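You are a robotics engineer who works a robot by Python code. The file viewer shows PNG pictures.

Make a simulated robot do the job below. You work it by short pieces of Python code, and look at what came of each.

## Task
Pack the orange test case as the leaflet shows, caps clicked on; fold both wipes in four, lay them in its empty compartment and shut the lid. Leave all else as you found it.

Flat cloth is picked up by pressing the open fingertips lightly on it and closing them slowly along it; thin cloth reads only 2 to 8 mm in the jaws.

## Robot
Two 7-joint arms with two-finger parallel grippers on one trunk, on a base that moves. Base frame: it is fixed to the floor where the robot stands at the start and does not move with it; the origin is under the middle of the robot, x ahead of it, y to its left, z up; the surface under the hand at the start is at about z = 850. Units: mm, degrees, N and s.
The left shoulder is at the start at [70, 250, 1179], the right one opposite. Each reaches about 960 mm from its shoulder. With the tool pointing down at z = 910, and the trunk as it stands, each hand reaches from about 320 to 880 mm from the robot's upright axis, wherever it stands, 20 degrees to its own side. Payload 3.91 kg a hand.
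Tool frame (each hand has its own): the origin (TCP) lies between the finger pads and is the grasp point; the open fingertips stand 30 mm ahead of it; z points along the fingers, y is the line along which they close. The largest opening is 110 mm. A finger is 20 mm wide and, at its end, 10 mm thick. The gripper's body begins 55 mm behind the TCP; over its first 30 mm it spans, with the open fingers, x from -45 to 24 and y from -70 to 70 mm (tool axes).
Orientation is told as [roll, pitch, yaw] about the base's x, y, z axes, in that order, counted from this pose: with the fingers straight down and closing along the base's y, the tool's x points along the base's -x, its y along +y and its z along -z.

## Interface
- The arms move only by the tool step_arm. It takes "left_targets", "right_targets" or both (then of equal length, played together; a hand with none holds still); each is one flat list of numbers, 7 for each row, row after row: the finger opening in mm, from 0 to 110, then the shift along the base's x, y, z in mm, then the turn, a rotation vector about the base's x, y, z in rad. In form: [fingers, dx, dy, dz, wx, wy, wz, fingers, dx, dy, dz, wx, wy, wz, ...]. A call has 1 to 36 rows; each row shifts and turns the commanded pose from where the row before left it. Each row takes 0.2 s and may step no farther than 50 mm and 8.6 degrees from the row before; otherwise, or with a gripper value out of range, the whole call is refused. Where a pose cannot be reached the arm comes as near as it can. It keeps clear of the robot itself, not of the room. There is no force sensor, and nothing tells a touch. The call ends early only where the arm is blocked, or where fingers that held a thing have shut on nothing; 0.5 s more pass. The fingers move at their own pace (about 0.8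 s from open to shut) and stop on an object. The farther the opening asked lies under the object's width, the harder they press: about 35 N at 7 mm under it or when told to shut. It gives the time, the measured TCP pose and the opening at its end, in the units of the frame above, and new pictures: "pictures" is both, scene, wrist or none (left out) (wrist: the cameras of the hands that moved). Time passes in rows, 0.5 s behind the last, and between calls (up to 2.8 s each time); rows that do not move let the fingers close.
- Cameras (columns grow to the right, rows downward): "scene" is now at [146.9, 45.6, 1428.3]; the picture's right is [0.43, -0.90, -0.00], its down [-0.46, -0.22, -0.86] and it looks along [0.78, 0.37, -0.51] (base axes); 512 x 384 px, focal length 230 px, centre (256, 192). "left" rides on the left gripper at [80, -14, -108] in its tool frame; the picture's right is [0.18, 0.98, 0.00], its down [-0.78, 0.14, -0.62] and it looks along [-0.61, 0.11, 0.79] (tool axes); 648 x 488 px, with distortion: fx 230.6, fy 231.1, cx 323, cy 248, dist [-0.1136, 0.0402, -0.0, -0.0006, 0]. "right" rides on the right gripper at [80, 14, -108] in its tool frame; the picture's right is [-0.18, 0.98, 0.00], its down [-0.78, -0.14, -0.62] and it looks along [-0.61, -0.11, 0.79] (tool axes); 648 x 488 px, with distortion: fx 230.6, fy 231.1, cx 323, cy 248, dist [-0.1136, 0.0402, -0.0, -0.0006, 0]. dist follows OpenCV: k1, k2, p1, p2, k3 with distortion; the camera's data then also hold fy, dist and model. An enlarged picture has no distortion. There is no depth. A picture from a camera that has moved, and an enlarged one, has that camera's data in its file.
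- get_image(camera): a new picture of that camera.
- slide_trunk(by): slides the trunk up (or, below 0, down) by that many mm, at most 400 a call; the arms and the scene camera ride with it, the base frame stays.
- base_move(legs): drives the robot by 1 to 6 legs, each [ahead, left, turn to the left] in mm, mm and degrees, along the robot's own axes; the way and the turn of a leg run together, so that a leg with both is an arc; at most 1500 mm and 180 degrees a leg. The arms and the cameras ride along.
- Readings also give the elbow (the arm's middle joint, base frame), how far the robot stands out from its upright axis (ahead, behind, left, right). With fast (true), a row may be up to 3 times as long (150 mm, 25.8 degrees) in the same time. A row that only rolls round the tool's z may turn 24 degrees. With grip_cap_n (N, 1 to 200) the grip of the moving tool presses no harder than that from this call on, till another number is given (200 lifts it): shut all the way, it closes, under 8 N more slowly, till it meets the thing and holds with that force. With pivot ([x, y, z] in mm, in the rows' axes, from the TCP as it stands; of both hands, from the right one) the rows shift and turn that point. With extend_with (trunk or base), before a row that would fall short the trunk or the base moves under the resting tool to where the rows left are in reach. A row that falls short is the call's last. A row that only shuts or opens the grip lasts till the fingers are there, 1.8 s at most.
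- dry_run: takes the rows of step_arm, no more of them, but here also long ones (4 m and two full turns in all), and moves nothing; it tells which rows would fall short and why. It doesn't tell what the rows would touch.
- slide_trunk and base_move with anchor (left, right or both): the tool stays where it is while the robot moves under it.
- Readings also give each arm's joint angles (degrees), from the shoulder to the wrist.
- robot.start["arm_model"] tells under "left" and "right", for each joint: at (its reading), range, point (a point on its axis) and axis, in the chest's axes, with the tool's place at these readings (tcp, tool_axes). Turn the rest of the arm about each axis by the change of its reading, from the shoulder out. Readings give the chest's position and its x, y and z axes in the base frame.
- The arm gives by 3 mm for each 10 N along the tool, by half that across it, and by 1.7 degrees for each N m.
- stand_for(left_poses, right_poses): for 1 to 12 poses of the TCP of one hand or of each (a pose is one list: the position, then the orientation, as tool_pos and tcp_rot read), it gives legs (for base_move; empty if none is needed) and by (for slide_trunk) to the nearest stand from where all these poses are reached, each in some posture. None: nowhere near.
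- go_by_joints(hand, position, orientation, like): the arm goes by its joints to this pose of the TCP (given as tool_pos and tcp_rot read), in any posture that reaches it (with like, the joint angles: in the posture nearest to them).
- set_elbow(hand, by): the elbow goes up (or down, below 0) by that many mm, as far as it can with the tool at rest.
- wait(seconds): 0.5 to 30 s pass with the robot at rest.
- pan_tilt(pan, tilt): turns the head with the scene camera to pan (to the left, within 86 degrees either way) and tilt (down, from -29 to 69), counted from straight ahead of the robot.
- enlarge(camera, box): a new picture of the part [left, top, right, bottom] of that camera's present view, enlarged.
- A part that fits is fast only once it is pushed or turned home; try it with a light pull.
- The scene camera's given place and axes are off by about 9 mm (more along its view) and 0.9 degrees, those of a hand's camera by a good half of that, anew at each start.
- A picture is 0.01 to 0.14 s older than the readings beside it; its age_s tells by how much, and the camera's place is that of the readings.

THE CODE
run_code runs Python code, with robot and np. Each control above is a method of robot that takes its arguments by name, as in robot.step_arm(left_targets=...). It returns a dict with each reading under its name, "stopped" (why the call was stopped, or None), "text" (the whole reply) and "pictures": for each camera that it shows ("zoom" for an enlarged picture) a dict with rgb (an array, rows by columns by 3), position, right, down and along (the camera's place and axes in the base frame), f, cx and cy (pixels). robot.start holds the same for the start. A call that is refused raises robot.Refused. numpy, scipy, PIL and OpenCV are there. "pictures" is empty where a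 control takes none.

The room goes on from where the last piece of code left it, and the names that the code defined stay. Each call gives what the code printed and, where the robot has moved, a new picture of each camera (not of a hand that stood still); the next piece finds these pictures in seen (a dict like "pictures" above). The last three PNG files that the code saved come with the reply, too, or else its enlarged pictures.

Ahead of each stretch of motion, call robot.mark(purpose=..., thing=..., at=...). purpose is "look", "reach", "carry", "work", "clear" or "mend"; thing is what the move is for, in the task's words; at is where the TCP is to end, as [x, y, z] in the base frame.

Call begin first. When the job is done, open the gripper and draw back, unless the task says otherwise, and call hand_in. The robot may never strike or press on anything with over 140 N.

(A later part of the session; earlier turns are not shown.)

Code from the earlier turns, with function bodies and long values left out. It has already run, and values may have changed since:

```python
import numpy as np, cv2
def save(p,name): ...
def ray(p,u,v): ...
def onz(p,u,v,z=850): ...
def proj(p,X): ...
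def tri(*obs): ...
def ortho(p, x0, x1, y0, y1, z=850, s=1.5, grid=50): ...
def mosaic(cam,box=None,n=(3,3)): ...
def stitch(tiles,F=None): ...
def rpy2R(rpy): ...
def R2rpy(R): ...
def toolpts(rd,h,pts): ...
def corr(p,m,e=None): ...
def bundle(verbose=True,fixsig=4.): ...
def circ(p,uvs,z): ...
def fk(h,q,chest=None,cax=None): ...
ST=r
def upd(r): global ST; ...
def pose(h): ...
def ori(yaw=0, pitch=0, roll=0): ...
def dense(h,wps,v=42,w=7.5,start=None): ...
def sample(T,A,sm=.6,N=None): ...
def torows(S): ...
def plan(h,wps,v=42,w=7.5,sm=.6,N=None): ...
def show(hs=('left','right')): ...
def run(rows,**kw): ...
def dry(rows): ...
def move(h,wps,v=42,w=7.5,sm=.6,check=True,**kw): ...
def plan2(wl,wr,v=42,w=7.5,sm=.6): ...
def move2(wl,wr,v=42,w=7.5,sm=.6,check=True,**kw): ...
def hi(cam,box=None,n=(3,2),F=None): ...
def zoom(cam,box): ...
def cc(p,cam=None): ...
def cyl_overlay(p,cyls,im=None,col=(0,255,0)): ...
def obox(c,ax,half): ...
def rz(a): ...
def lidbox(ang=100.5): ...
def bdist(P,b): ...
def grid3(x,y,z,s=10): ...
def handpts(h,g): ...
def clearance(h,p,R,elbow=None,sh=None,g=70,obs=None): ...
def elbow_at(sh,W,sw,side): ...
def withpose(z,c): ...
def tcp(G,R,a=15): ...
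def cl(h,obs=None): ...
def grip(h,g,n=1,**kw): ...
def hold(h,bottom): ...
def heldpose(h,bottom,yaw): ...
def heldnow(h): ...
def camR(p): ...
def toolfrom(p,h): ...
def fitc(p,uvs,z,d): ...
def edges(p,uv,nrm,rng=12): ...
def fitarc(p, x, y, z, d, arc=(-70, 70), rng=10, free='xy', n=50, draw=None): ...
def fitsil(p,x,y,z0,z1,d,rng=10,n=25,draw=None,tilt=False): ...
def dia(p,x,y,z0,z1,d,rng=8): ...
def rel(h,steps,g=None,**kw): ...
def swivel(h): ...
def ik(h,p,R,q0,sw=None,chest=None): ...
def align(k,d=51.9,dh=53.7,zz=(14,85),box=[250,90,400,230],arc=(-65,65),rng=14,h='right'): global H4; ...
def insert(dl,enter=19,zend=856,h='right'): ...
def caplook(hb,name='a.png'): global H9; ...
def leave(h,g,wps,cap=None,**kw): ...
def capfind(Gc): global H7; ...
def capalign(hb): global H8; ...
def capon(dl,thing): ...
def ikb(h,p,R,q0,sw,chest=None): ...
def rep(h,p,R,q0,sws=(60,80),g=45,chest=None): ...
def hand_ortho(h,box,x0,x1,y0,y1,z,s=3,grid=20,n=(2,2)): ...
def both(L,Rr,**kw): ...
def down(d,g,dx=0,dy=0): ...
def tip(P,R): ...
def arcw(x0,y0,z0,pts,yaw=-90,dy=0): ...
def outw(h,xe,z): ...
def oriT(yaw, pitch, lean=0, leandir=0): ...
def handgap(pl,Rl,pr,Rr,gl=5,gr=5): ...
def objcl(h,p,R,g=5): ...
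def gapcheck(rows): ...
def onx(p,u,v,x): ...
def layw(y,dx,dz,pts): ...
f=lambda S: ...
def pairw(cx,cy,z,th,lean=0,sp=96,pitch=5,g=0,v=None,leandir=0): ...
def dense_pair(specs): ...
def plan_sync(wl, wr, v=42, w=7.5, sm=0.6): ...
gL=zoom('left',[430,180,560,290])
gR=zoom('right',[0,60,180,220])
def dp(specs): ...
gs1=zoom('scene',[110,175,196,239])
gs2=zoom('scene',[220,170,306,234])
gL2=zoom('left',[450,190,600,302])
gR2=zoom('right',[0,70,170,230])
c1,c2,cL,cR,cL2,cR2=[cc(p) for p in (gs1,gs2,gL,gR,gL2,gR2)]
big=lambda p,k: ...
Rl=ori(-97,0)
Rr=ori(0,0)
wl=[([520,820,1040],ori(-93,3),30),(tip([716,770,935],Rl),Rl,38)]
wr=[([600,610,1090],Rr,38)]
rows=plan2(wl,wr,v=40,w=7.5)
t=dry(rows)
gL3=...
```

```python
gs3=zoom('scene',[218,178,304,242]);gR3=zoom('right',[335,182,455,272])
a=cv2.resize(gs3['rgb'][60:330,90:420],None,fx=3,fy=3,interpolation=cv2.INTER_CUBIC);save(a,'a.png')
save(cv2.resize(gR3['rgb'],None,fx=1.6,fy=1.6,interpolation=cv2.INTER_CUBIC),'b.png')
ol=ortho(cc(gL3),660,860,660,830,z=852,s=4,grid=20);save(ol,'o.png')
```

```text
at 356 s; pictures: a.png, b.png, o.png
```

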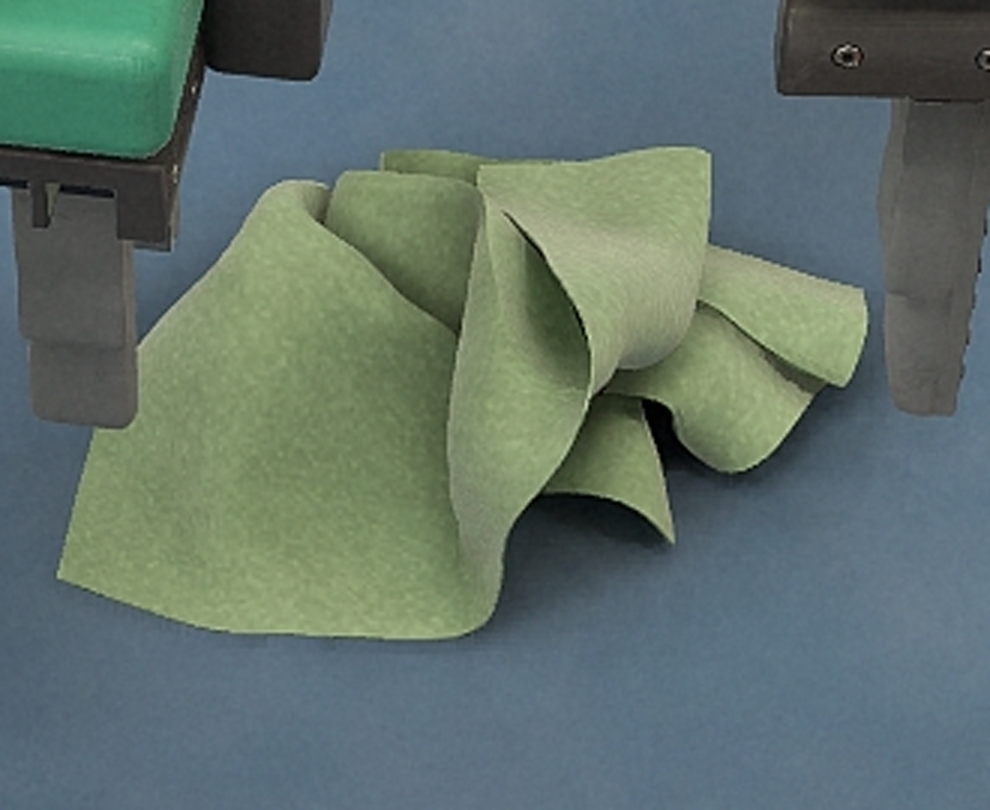

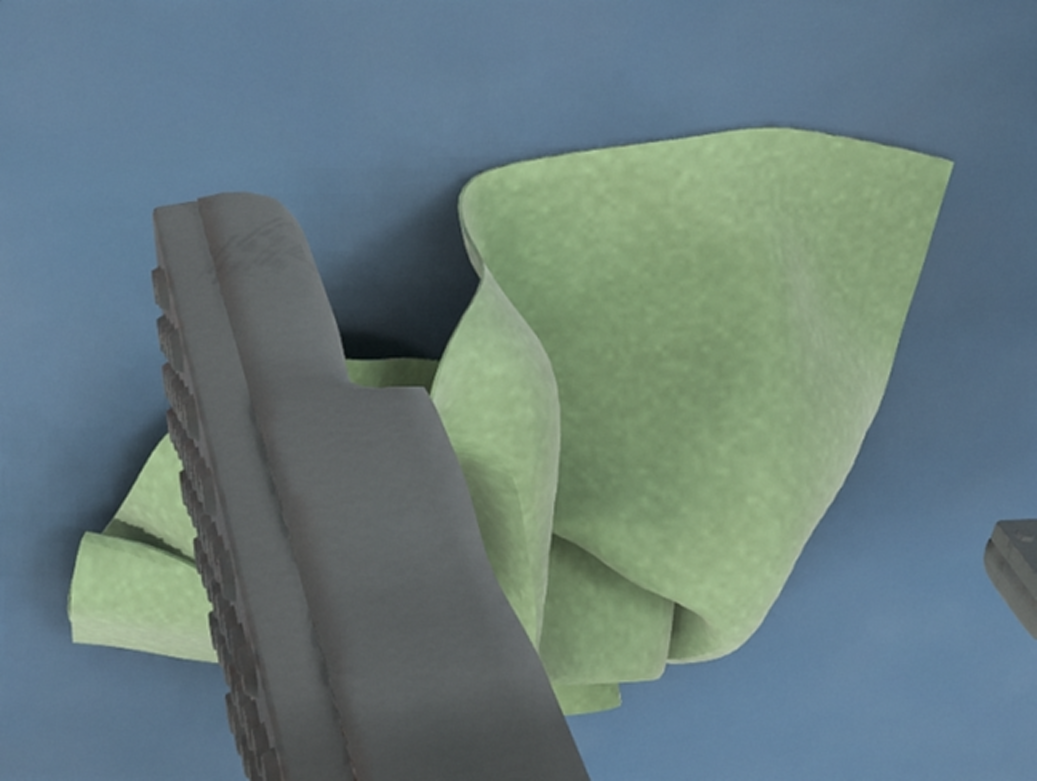

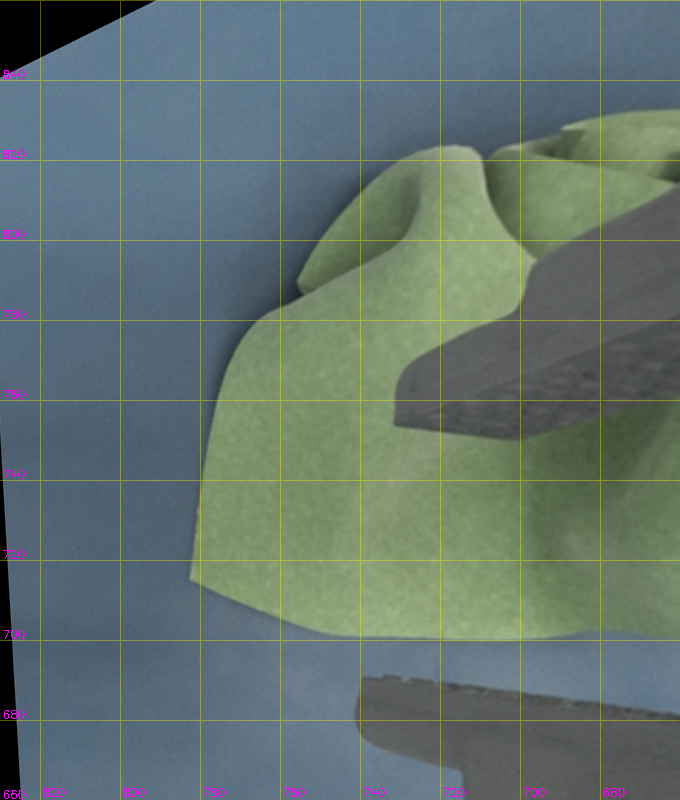

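```python
robot.mark(purpose='reach',thing='corner of the green wipe',at=[732,765,882])
Rl=ori(-100,0)
move('left',[([732,765,905],Rl,36,26),([732,765,886],Rl,36,9),([732,765,879],Rl,36,5)],sm=.45)
o,_=hand_ortho('left',[220,110,470,298],660,820,690,830,852,s=4,grid=20,n=(1,1));save(o,'o.png')
```

```text
left [732.1, 763.9, 881.0] [-0.2, 0.3, -99.6] g 35.1 elbow [474.0, 989.0, 1224.0] q [74.7, 4.6, -107.3, 47.5, 90.5, -66.3, -54.5]
t 358.1 base [21.0, 724.0, 0.2] chest [26.2, 724.1, 1334.8] out [780.0, 290.0, 350.0, 520.0]
at 358 s; pictures: scene, left, o.png
```

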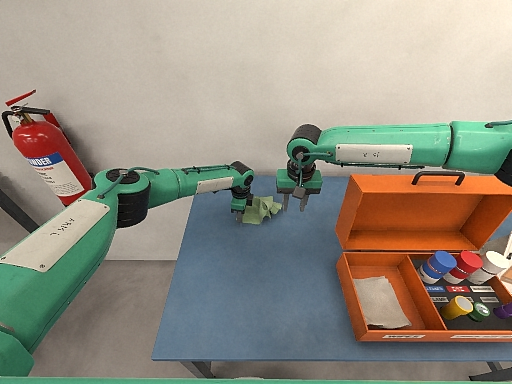

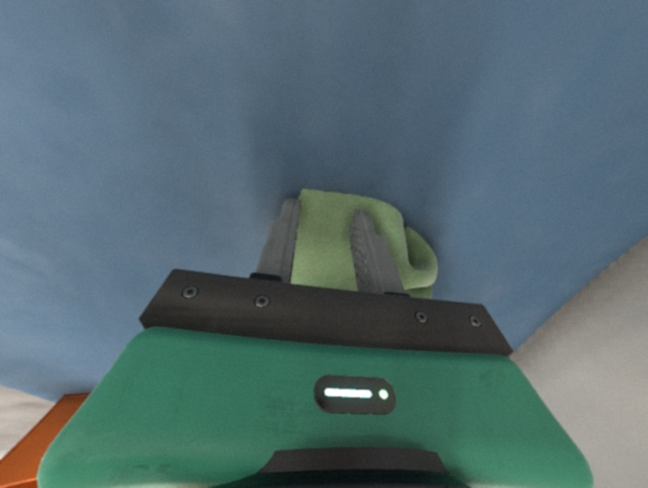

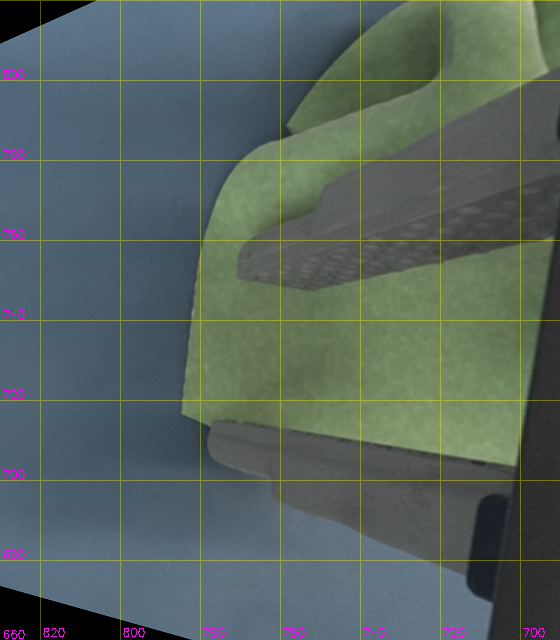

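```python
robot.mark(purpose='work',thing='pinch the corner of the green wipe',at=[732,765,881])
run({'left':np.array([[g,0,0,0,0,0,0] for g in (24,12,0)],float)})
save(zoom('left',[262,160,392,258]),'z.png')
```

```text
left [732.5, 763.6, 881.0] [-0.1, 0.2, -99.8] g 2.1 elbow [474.2, 987.9, 1223.1] q [74.6, 4.5, -107.1, 47.4, 90.4, -66.3, -54.7]
t 364.9 base [21.0, 724.0, 0.2] chest [26.3, 724.1, 1334.7] out [780.0, 290.0, 350.0, 520.0]
at 365 s; pictures: scene, left, z.png
```

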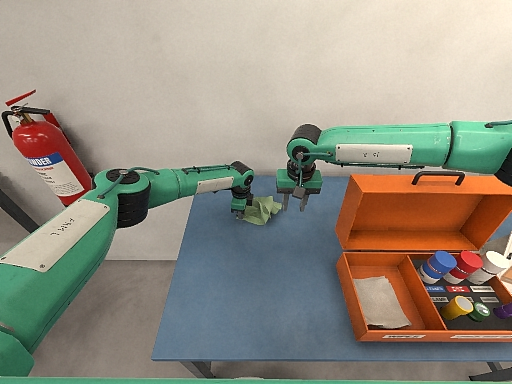

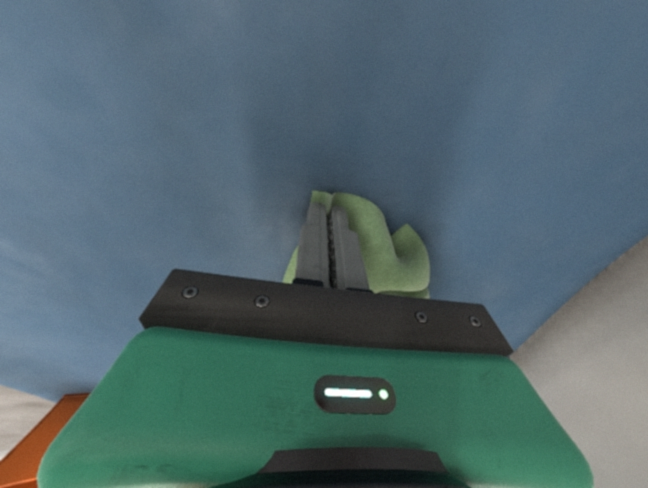

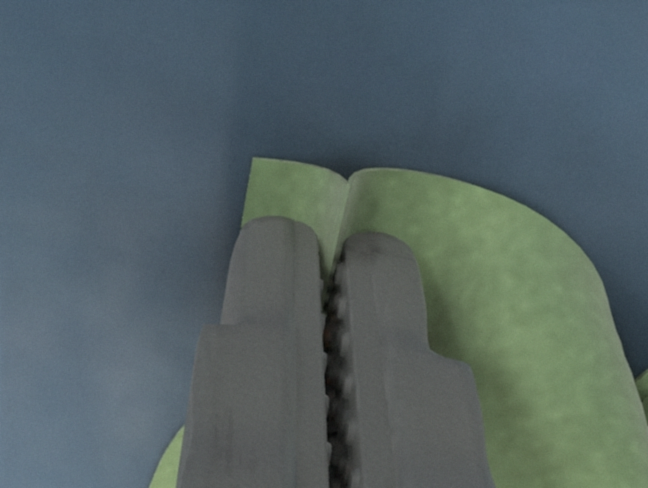

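```python
robot.mark(purpose='work',thing='spread the green wipe',at=[600,865,950])
Rl=ori(-85,0)
move('left',[([725,770,915],ori(-98,0),0,10),([600,865,950],Rl,0,20)])
gs4=zoom('scene',[190,175,310,265]);save(cv2.resize(gs4['rgb'],None,fx=2,fy=2,interpolation=cv2.INTER_CUBIC),'a.png')
gR4=zoom('right',[335,130,535,280]);save(gR4,'b.png')
```

```text
left [598.6, 866.2, 948.3] [0.0, -0.1, -85.2] g 2.1 elbow [440.1, 1165.9, 1295.0] q [84.8, 31.1, -112.1, 94.9, 82.6, -65.6, -18.9]
t 368.1 base [21.0, 724.0, 0.2] chest [26.2, 725.2, 1334.3] out [640.0, 290.0, 520.0, 520.0]
at 368 s; pictures: scene, left, a.png, b.png
```

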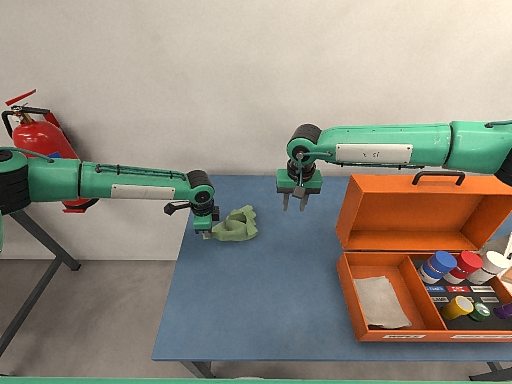

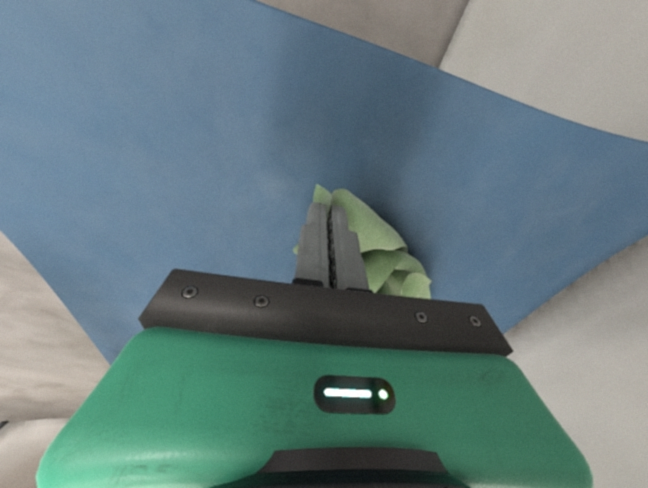

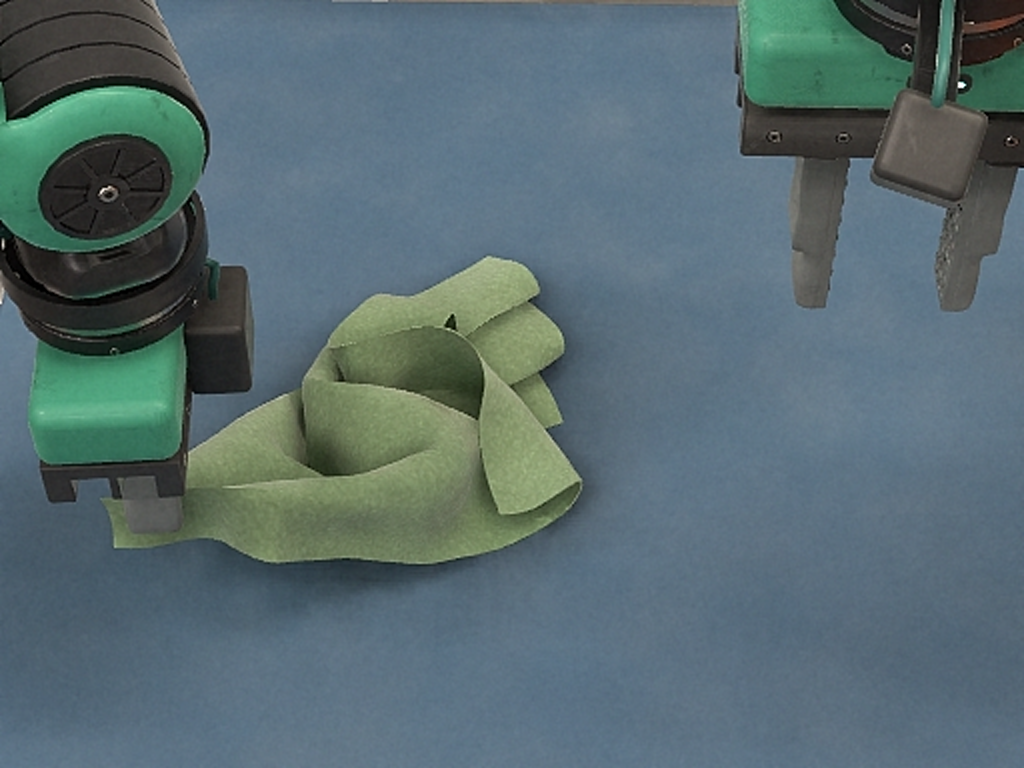

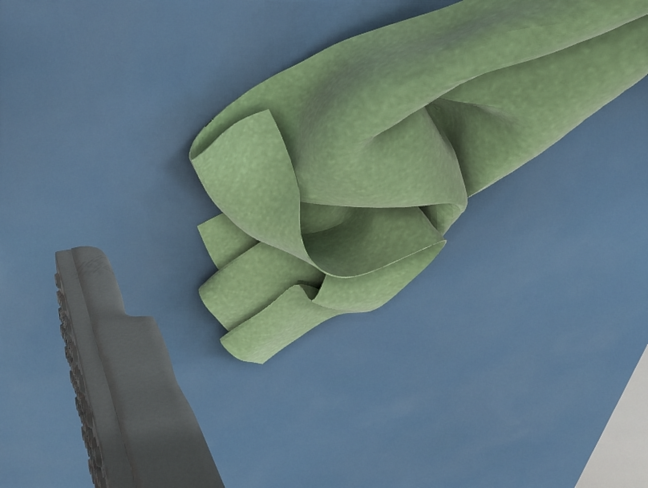

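```python
gs4=zoom('scene',[215,195,295,255]);gR4=zoom('right',[375,140,485,222])
save(cv2.resize(gs4['rgb'],None,fx=2,fy=2,interpolation=cv2.INTER_CUBIC),'a.png');save(cv2.resize(gR4['rgb'],None,fx=1.5,fy=1.5,interpolation=cv2.INTER_CUBIC),'b.png')
```

```text
at 368 s; pictures: a.png, b.png
```

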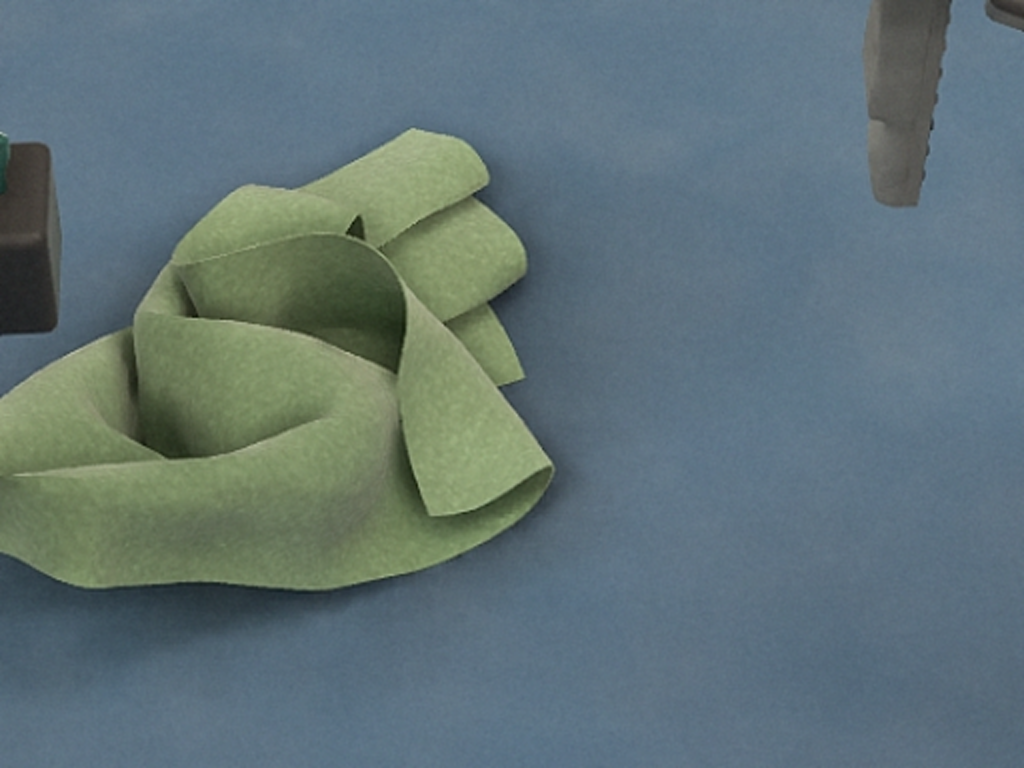

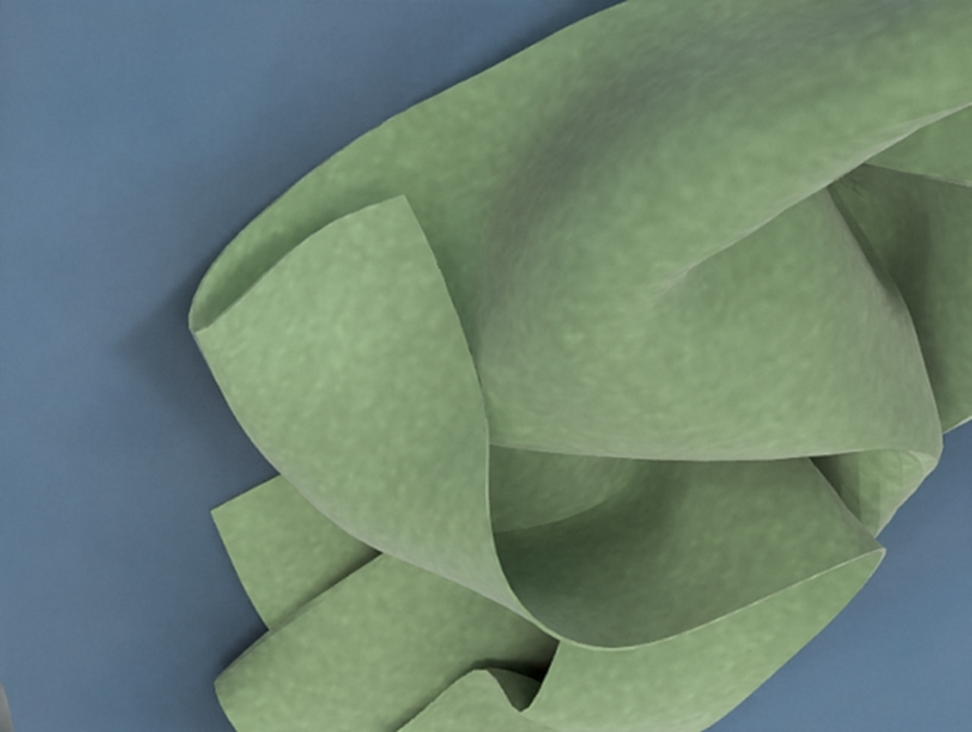

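```python
cs,cr=cc(gs4),cc(gR4)
S=lambda u,v:(cs,u/2,v/2);Rr_=lambda u,v:(cr,u/1.5,v/1.5)
print('B',tri(S(429,516),Rr_(404,195)));print('curl',tri(S(552,467),Rr_(192,327)));print('low corner',tri(S(523,378),Rr_(211,511)),onz(cs,523/2,378/2,854),onz(cr,211/1.5,511/1.5,854))
print('kink',tri(S(172,262),Rr_(884,550)))
def curve3d(ca,A,cb,B):
    B=np.array(B,float);t=np.linspace(0,len(B)-1,200);Bd=np.c_[np.interp(t,range(len(B)),B[:,0]),np.interp(t,range(len(B)),B[:,1])]
    out=[]
    for u,v in A:
        res=[tri((ca,u,v),(cb,*b)) for b in Bd];k=int(np.argmin([r[1][0] for r in res]));out.append((res[k][0].tolist(),res[k][1][0]))
    return out
BC_s=np.array([(429,516),(412,470),(401,420),(400,360),(406,310),(395,270),(365,242),(330,233),(260,245),(172,262)])/2
BC_r=np.array([(404,195),(440,270),(470,360),(488,440),(490,520),(510,585),(560,635),(630,648),(720,620),(884,550)])/1.5
for q in curve3d(cs,BC_s,cr,BC_r):print('BC',q)
AB_s=np.array([(429,516),(470,510),(510,490),(552,467),(540,495),(500,530),(430,565),(330,590)])/2
AB_r=np.array([(404,195),(340,217),(280,262),(230,308),(192,327),(195,290),(225,248),(310,172),(420,103),(540,40),(625,0)])/1.5
for q in curve3d(cs,AB_s,cr,AB_r):print('AB',q)
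```

```text
B (array([639.6, 740.9, 866.3]), [0.8, 0.8])
curl (array([655.6, 706.2, 868. ]), [0.5, 0.5])
low corner (array([699.5, 714.6, 852. ]), [0.8, 0.8]) [697.21 714.23 854.  ] [699.17 714.58 854.  ]
kink (array([705.2, 817. , 895.6]), [0.2, 0.2])
BC ([639.6, 740.9, 866.3], 0.8)
BC ([650.4, 745.6, 872.1], 0.1)
BC ([662.5, 749.0, 878.9], 0.0)
BC ([674.7, 749.7, 890.8], 0.1)
BC ([685.7, 748.3, 899.4], 0.1)
BC ([696.9, 751.8, 903.5], 0.1)
BC ([707.8, 760.9, 902.7], 0.1)
BC ([713.1, 771.5, 900.4], 0.0)
BC ([740.0, 795.4, 862.0], 0.0)
BC ([754.0, 825.4, 835.9], 0.0)
AB ([642.9, 740.5, 860.4], 0.0)
AB ([653.6, 729.1, 848.4], 0.0)
AB ([664.9, 717.6, 842.7], 0.0)
AB ([653.5, 705.9, 870.3], 0.0)
AB ([641.0, 709.5, 874.5], 0.1)
AB ([657.0, 720.3, 833.9], 0.1)
AB ([711.3, 742.7, 733.8], 0.0)
AB ([623.7, 767.8, 851.4], 0.0)
at 368 s; pictures: none, as the robot has not moved
```

```python
robot.mark(purpose='reach',thing='second corner of the green wipe',at=[648,766,945])
Rl=ori(-85,38);Rr=ori(-70,0)
wl=[(tip([597,874,914],Rl),Rl,0)]
wr=[([625,690,1040],ori(-35,0),10),([644,750,975],ori(-65,0),0),(tip([648,766,915],Rr),Rr,0)]
rows=plan2(wl,wr,v=36,w=7.5);print(len(rows['left']),gapcheck(rows));t=dry(rows);print(t)
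print(handgap(wl[0][0],Rl,tip([648,766,858],Rr),Rr))
rep('right',tip([680,648,858],Rr),Rr,ST['right_joint angles'],sws=(60,80),g=5)
```

```text
12 [149. 139. 130. 125. 116. 102.  91.  80.  69.  56.  39.  33.]
every row is in reach
32.0
right [680, 648, 888] ((92, 'table'), 'body') sw60 [85, 11, -125, 68, -79, 54, -55] cl 15 | sw80 [75, 16, -106, 68, -95, 66, -54] cl -16
at 368 s; pictures: scene
```

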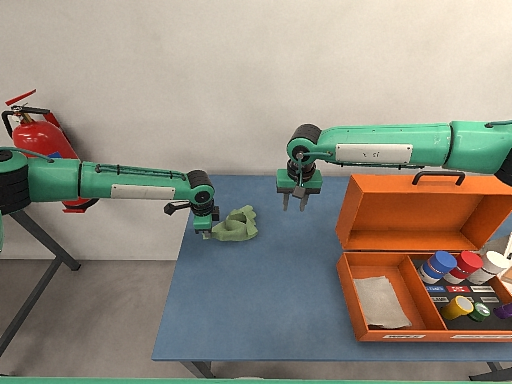

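```python
print(swivel('right'))
for P in ([648,766,858],[665,700,858],[680,648,858]):
    rep('right',tip(P,Rr),Rr,ST['right_joint angles'],sws=(25,35,45,55),g=5)
for P in ([680,648,858],):
    R_=ori(-70,-10);rep('right',tip(P,R_),R_,ST['right_joint angles'],sws=(25,35,45,55),g=5)
    rep('right',tip(P,Rr),Rr,ST['right_joint angles'],sws=(45,55,65,76),g=5,chest=np.array(ST['chest position'])+[0,0,60])
print(robot.start['arm_model']['right'] if False else [j['range'] for j in robot.start['arm_model']['right']['joints']] if 'joints' in robot.start['arm_model']['right'] else robot.start['arm_model']['right'].keys())
```

```text
76.5
right [648, 766, 888] ((92, 'table'), 'body') sw25 [93, -10, -146, 64, -51, 43, -54] cl 136 X | sw35 [93, -10, -146, 64, -51, 43, -54] cl 136 | sw45 [90, -6, -139, 64, -62, 47, -50] cl 113 | sw55 [86, -3, -130, 64, -72, 52, -47] cl 89
right [665, 700, 888] ((92, 'table'), 'body') sw25 [94, -3, -146, 67, -54, 41, -58] cl 94 X | sw35 [94, -3, -146, 67, -54, 41, -58] cl 94 | sw45 [91, 0, -139, 67, -64, 46, -54] cl 72 | sw55 [87, 4, -130, 67, -74, 51, -51] cl 49
right [680, 648, 888] ((92, 'table'), 'body') sw25 [94, 2, -146, 68, -55, 41, -62] cl 67 X | sw35 [94, 2, -146, 68, -55, 41, -62] cl 66 | sw45 [91, 5, -139, 68, -64, 46, -58] cl 47 | sw55 [87, 9, -130, 68, -74, 51, -55] cl 26
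right [682, 643, 888] ((86, 'table'), 'body') sw25 [93, 5, -146, 66, -40, 39, -77] cl 49 X | sw35 [93, 5, -146, 66, -40, 39, -77] cl 49 | sw45 [90, 9, -139, 66, -51, 42, -72] cl 33 | sw55 [87, 12, -130, 66, -62, 47, -68] cl 14
right [680, 648, 888] ((92, 'table'), 'body') sw45 [84, 3, -140, 60, -64, 44, -61] cl 59 | sw55 [80, 7, -131, 60, -74, 48, -58] cl 40 | sw65 [77, 9, -122, 60, -84, 54, -57] cl 23 | sw76 [72, 12, -111, 60, -93, 59, -57] cl 7
dict_keys(['at', 'range', 'point', 'axis', 'slides', 'tcp', 'tool_axes'])
at 368 s; pictures: none, as the robot has not moved
```

```python
p_,R_=pose('right');ch=np.array(ST['chest position'])
q,c=ikb('right',p_,R_,ST['right_joint angles'],45,ch);ez=fk('right',q,ch)[0][3][2];print(q,c,ez-ST['right_elbow'][2])
robot.mark(purpose='reach',thing='second corner of the green wipe (elbow over the lid)',at=[648,766,945])
upd(robot.set_elbow(hand='right',by=float(round(ez-ST['right_elbow'][2]))));print(swivel('right'))
rows=plan2(wl,wr,v=36,w=7.5);t=dry(rows);print(t)
if 'every row' in t:
    run(rows);print(swivel('right'));cl('right')
    gs5=zoom('scene',[200,190,300,265]);gR5=zoom('right',[210,110,440,283])
    save(cv2.resize(gs5['rgb'],None,fx=1.6,fy=1.6,interpolation=cv2.INTER_CUBIC),'a.png');save(cv2.resize(gR5['rgb'],None,fx=1.5,fy=1.5,interpolation=cv2.INTER_CUBIC),'b.png')
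```

```text
[ 118.37   18.35 -137.69  100.28  -63.84   52.   -119.01] 0.0013488260010722792 131.70554595621456
45.2
every row is in reach
left [594.9, 891.2, 937.3] [-0.4, -38.2, -84.7] g 2.1 elbow [351.1, 1261.0, 1231.9] q [69.1, 48.2, -97.9, 95.1, 105.5, -40.0, -53.8]
right [648.2, 763.9, 945.3] [0.0, 0.0, -69.8] g 0.0 elbow [491.0, 488.0, 1334.9] q [91.7, 0.6, -126.1, 70.2, -74.6, 56.9, -45.5]
t 373.0 base [21.0, 724.0, 0.2] chest [26.4, 726.5, 1334.4] out [690.0, 290.0, 620.0, 320.0]
57.9
clear {'fing': (64, 'table'), 'body': (149, 'table'), 'cam': (186, 'table'), 'wrist': (181, 'table'), 'fore': (134, 'lidtop'), 'elbow': (104, 'lidtop'), 'upper': (131, 'lidtop')}
at 373 s; pictures: scene, right, left, a.png, b.png
```

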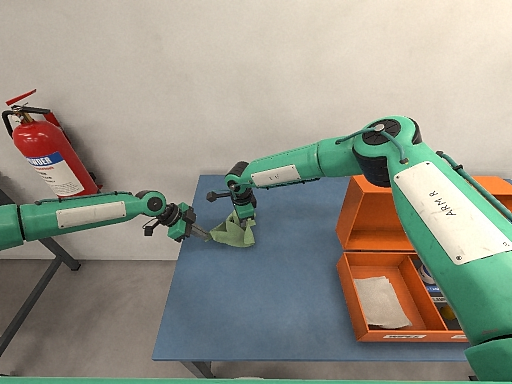

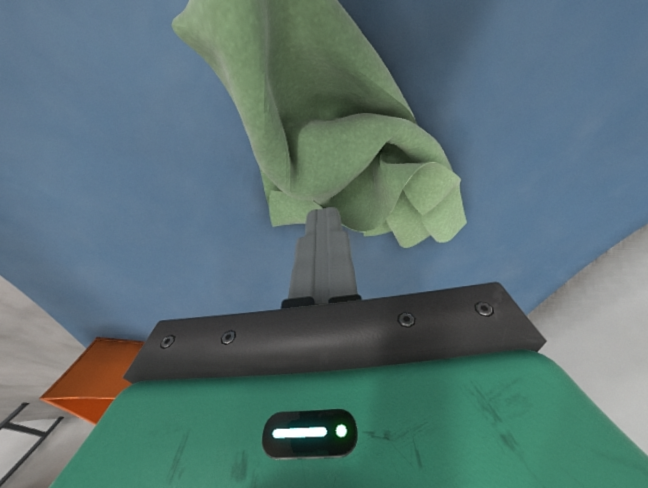

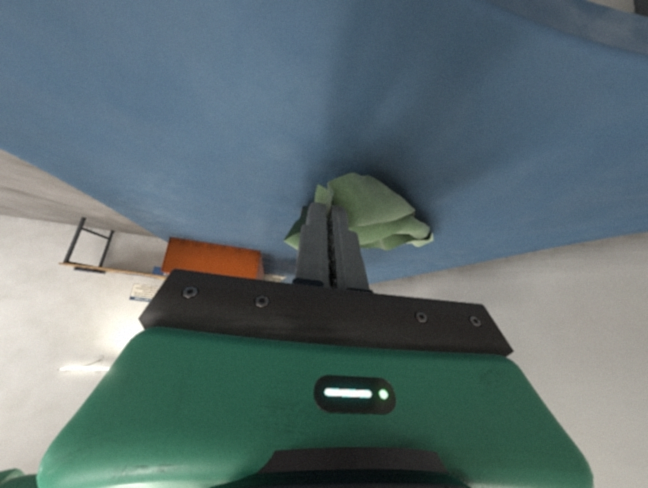

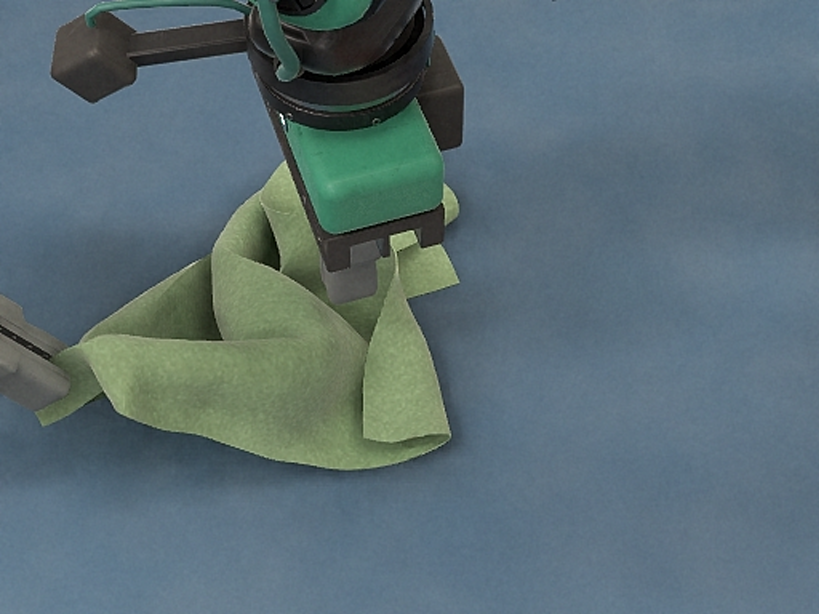

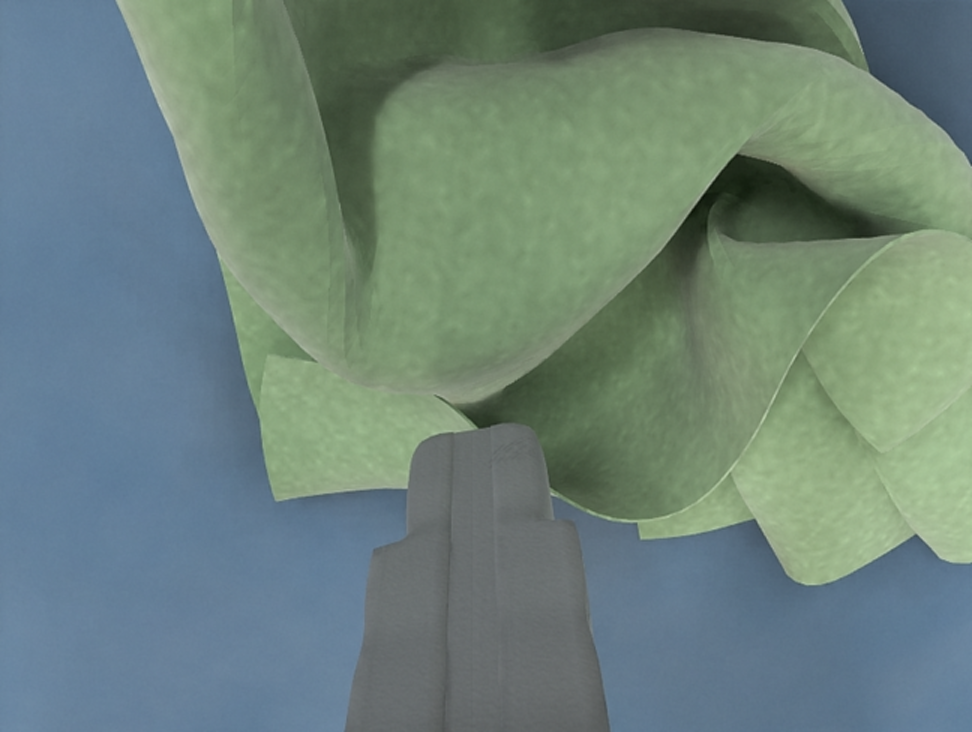

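```python
cs,cr=cc(gs5),cc(gR5)
S=lambda u,v:(cs,u/1.6,v/1.6);Rr_=lambda u,v:(cr,u/1.5,v/1.5)
print('B',tri(S(364,438),Rr_(268,355)));print('curl',tri(S(450,436),Rr_(276,500)));print('low corner',tri(S(458,283),Rr_(640,538)))
print('AB on table',[onz(cs,u/1.6,v/1.6,855).round(0).tolist() for u,v in[(250,455),(300,465),(350,470),(400,462),(440,448)]])
BC_s=np.array([(364,438),(363,400),(365,360),(375,320),(390,290),(396,255)])/1.6
BC_r=np.array([(268,355),(330,362),(400,383),(440,398),(480,428),(550,488),(620,520),(690,505),(740,460),(790,365)])/1.5
for q in curve3d(cs,BC_s,cr,BC_r):print('BC',q)
print('hump top',[onz(cr,u/1.5,v/1.5,885).round(0).tolist() for u,v in[(250,290),(350,375),(450,400),(550,350)]])
```

```text
B (array([606.3, 755.1, 862.9]), [0.5, 0.5])
curl (array([609.2, 718.4, 861.1]), [0.6, 0.6])
low corner (array([699.5, 715.3, 850.3]), [0.5, 0.5])
AB on table [[602.0, 804.0, 855.0], [598.0, 782.0, 855.0], [596.0, 760.0, 855.0], [600.0, 739.0, 855.0], [608.0, 722.0, 855.0]]
BC ([607.6, 754.9, 861.4], 0.1)
BC ([624.9, 756.0, 864.4], 0.0)
BC ([641.7, 755.7, 870.3], 0.0)
BC ([656.0, 751.8, 880.3], 0.1)
BC ([669.4, 745.7, 884.4], 0.0)
BC ([691.0, 743.7, 882.0], 0.0)
hump top [[606.0, 778.0, 885.0], [625.0, 765.0, 885.0], [643.0, 763.0, 885.0], [660.0, 776.0, 885.0]]
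at 373 s; pictures: none, as the robot has not moved
```

```python
Rr=ori(-70,0)
w=[(tip([628,771,885],Rr),Rr,0,20),(tip([627,770,857.5],Rr),Rr,0,10),(tip([630,738,857],Rr),Rr,0,10),(tip([639,703,857],Rr),Rr,0,10),(tip([648,676,857.5],Rr),Rr,0,10),(tip([650,672,895],Rr),Rr,30,14)]
rows={'right':plan('right',w,sm=.4)};rows['right'][:-2,0]=0;rows['right'][-2:,0]=32
z=np.zeros_like(rows['right']);print(gapcheck({'left':z,'right':rows['right']}))
rep('right',w[4][0],Rr,ST['right_joint angles'],sws=(58,64),g=5);t=dry(rows);print(t)
robot.mark(purpose='work',thing='roll open the corner of the green wipe',at=[650,672,925])
if 'every row' in t:
    run(rows);print(swivel('right'));cl('right')
    gs5=zoom('scene',[200,190,300,265]);gR5=zoom('right',[210,110,440,283])
    save(cv2.resize(gs5['rgb'],None,fx=1.6,fy=1.6,interpolation=cv2.INTER_CUBIC),'a.png');save(cv2.resize(gR5['rgb'],None,fx=1.5,fy=1.5,interpolation=cv2.INTER_CUBIC),'b.png')
```

```text
[ 31.  26.  25.  26.  27.  34.  42.  50.  57.  65.  73.  82.  90.  98.
 107. 116. 124. 125.]
right [648, 676, 888] ((91, 'table'), 'body') sw58 [87, 9, -128, 73, -80, 52, -48] cl 33 | sw64 [84, 11, -123, 73, -85, 55, -47] cl 20
every row is in reach
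right [649.7, 672.1, 924.5] [0.0, 0.0, -70.3] g 32.1 elbow [485.9, 408.0, 1323.9] q [90.0, 12.1, -125.4, 77.3, -81.3, 55.5, -47.0]
t 377.0 base [21.0, 724.0, 0.2] chest [26.1, 726.2, 1334.9] out [690.0, 290.0, 620.0, 400.0]
60.5
clear {'fing': (43, 'table'), 'body': (128, 'table'), 'cam': (165, 'table'), 'wrist': (160, 'table'), 'fore': (68, 'lidtop'), 'elbow': (49, 'lidtop'), 'upper': (120, 'lidtop')}
at 377 s; pictures: scene, right, a.png, b.png
```

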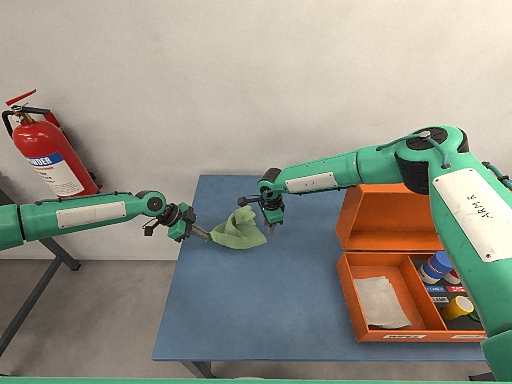

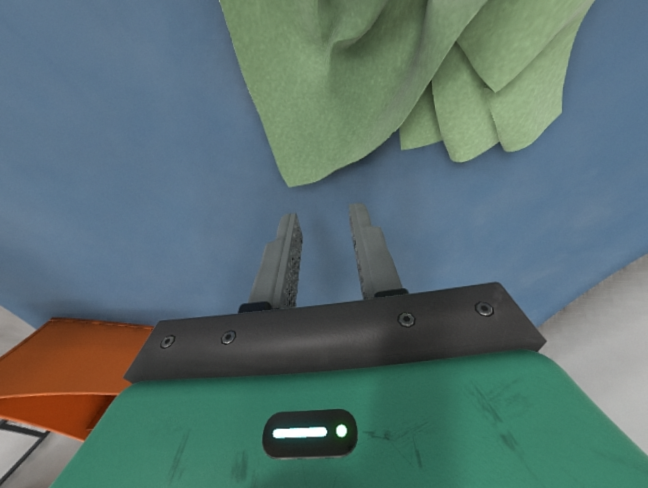

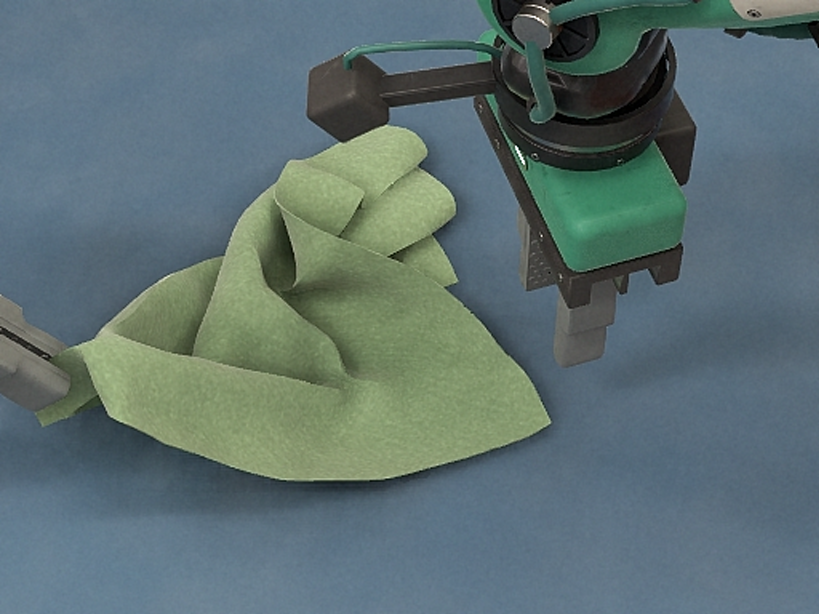

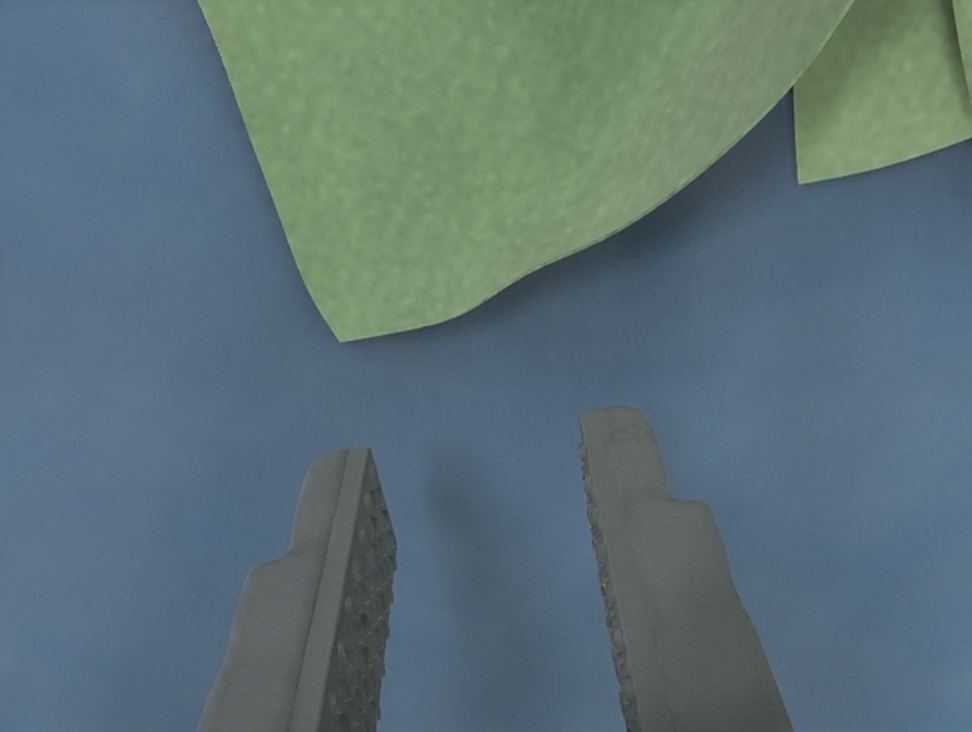

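```python
o,_=hand_ortho('right',[190,0,480,260],570,730,640,800,854,s=4.5,grid=20,n=(1,2));save(o,'o.png')
print(tri((cc(gs5),550/1.6,423/1.6),(cc(gR5),340/1.5,342/1.5)))
```

```text
(array([623. , 673.8, 852.4]), [0.2, 0.2])
at 377 s; pictures: o.png
```

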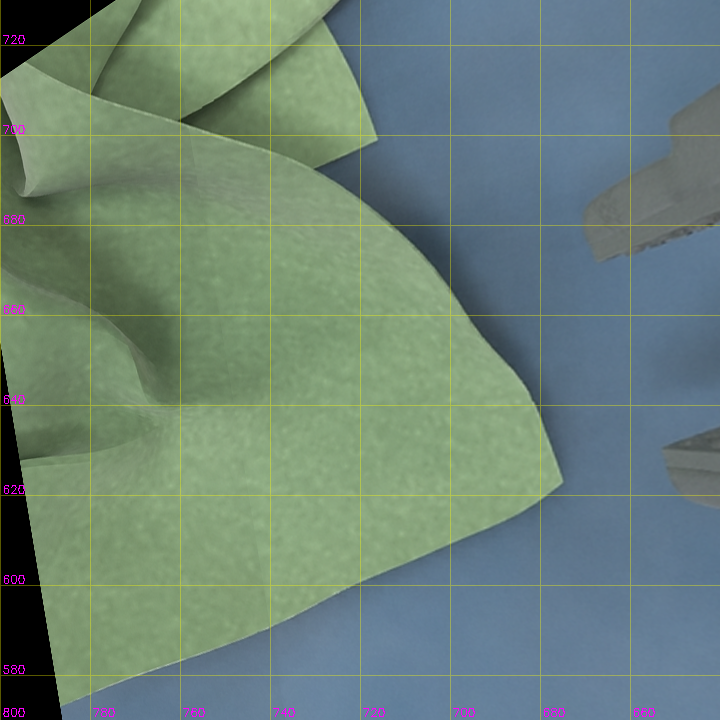

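```python
robot.mark(purpose='reach',thing='second corner of the green wipe',at=[634,700,883])
Rr=ori(-63,0)
move('right',[([634,699.5,902],Rr,33,22),([634,699.5,887],Rr,33,9),([634,699.5,880.6],Rr,33,5)],sm=.45)
robot.mark(purpose='work',thing='pinch the second corner of the green wipe',at=[634,700,883])
run({'right':np.array([[g,0,0,0,0,0,0] for g in (22,12,0)],float)})
save(zoom('right',[258,160,388,258]),'z.png')
```

```text
right [634.2, 699.7, 883.2] [0.0, -0.3, -62.9] g 32.1 elbow [488.1, 438.0, 1296.0] q [86.2, 7.8, -126.9, 74.2, -83.1, 53.1, -51.5]
t 378.7 base [21.0, 724.0, 0.2] chest [25.4, 726.3, 1334.2] out [680.0, 290.0, 620.0, 370.0]
right [634.7, 700.1, 883.3] [0.1, 0.1, -63.0] g 1.8 elbow [488.0, 436.0, 1296.1] q [86.1, 7.9, -126.7, 74.2, -83.1, 52.9, -51.6]
t 384.9 base [21.0, 724.0, 0.2] chest [25.8, 726.3, 1334.1] out [680.0, 290.0, 620.0, 370.0]
at 385 s; pictures: scene, right, z.png
```

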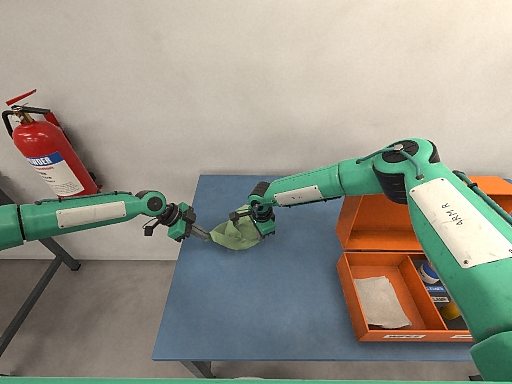

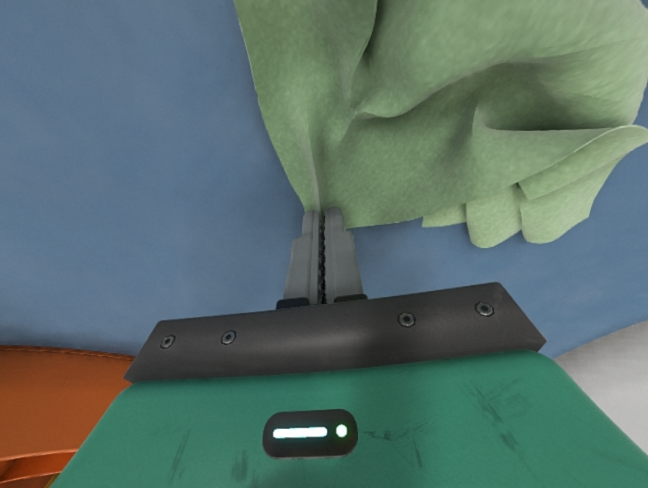

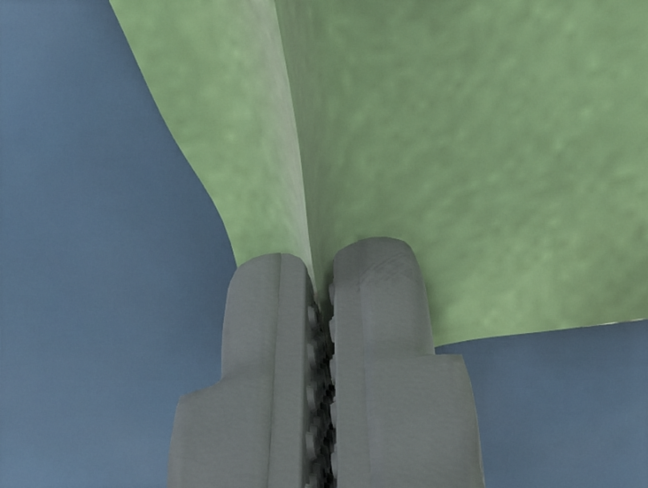

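```python
robot.mark(purpose='work',thing='hang the green wipe open by two corners',at=[450,636,1195])
R9=ori(-90,0)
wl=[(tip([590,868,965],ori(-87,28)),ori(-87,28),0,16),(tip([535,848,1085],ori(-90,10)),ori(-90,10),0),(tip([444,837,1164],R9),R9,0)]
wr=[(tip([622,682,930],ori(-73,0)),ori(-73,0),0),(tip([545,650,1080],ori(-87,0)),ori(-87,0),0),(tip([450,634,1165],R9),R9,0)]
rows=plan_sync(wl,wr,v=30,w=6);print(len(rows['left']),gapcheck(rows));t=dry(rows);print(t)
if 'every row' in t:
    run(rows)
    ps=hi('scene',[150,130,370,330],(2,2),900);save(ps,'s.png')
```

```text
17 [80. 83. 87. 90. 88. 86. 83. 78. 75. 71. 68. 64. 62. 59. 56. 53. 52.]
every row is in reach
left [443.8, 836.4, 1194.6] [-0.1, 0.4, -89.9] g 2.1 elbow [405.9, 1201.2, 1431.1] q [107.5, 37.1, -99.8, 127.1, 101.7, -82.9, -2.0]
right [448.8, 634.1, 1192.4] [0.1, -0.1, -89.9] g 1.8 elbow [391.0, 299.0, 1533.2] q [125.1, 28.7, -119.1, 125.3, -69.6, 65.3, -5.7]
t 389.5 base [21.0, 724.0, 0.2] chest [25.2, 725.2, 1334.0] out [490.0, 290.0, 550.0, 510.0]
at 391 s; pictures: scene, right, left, s.png
```

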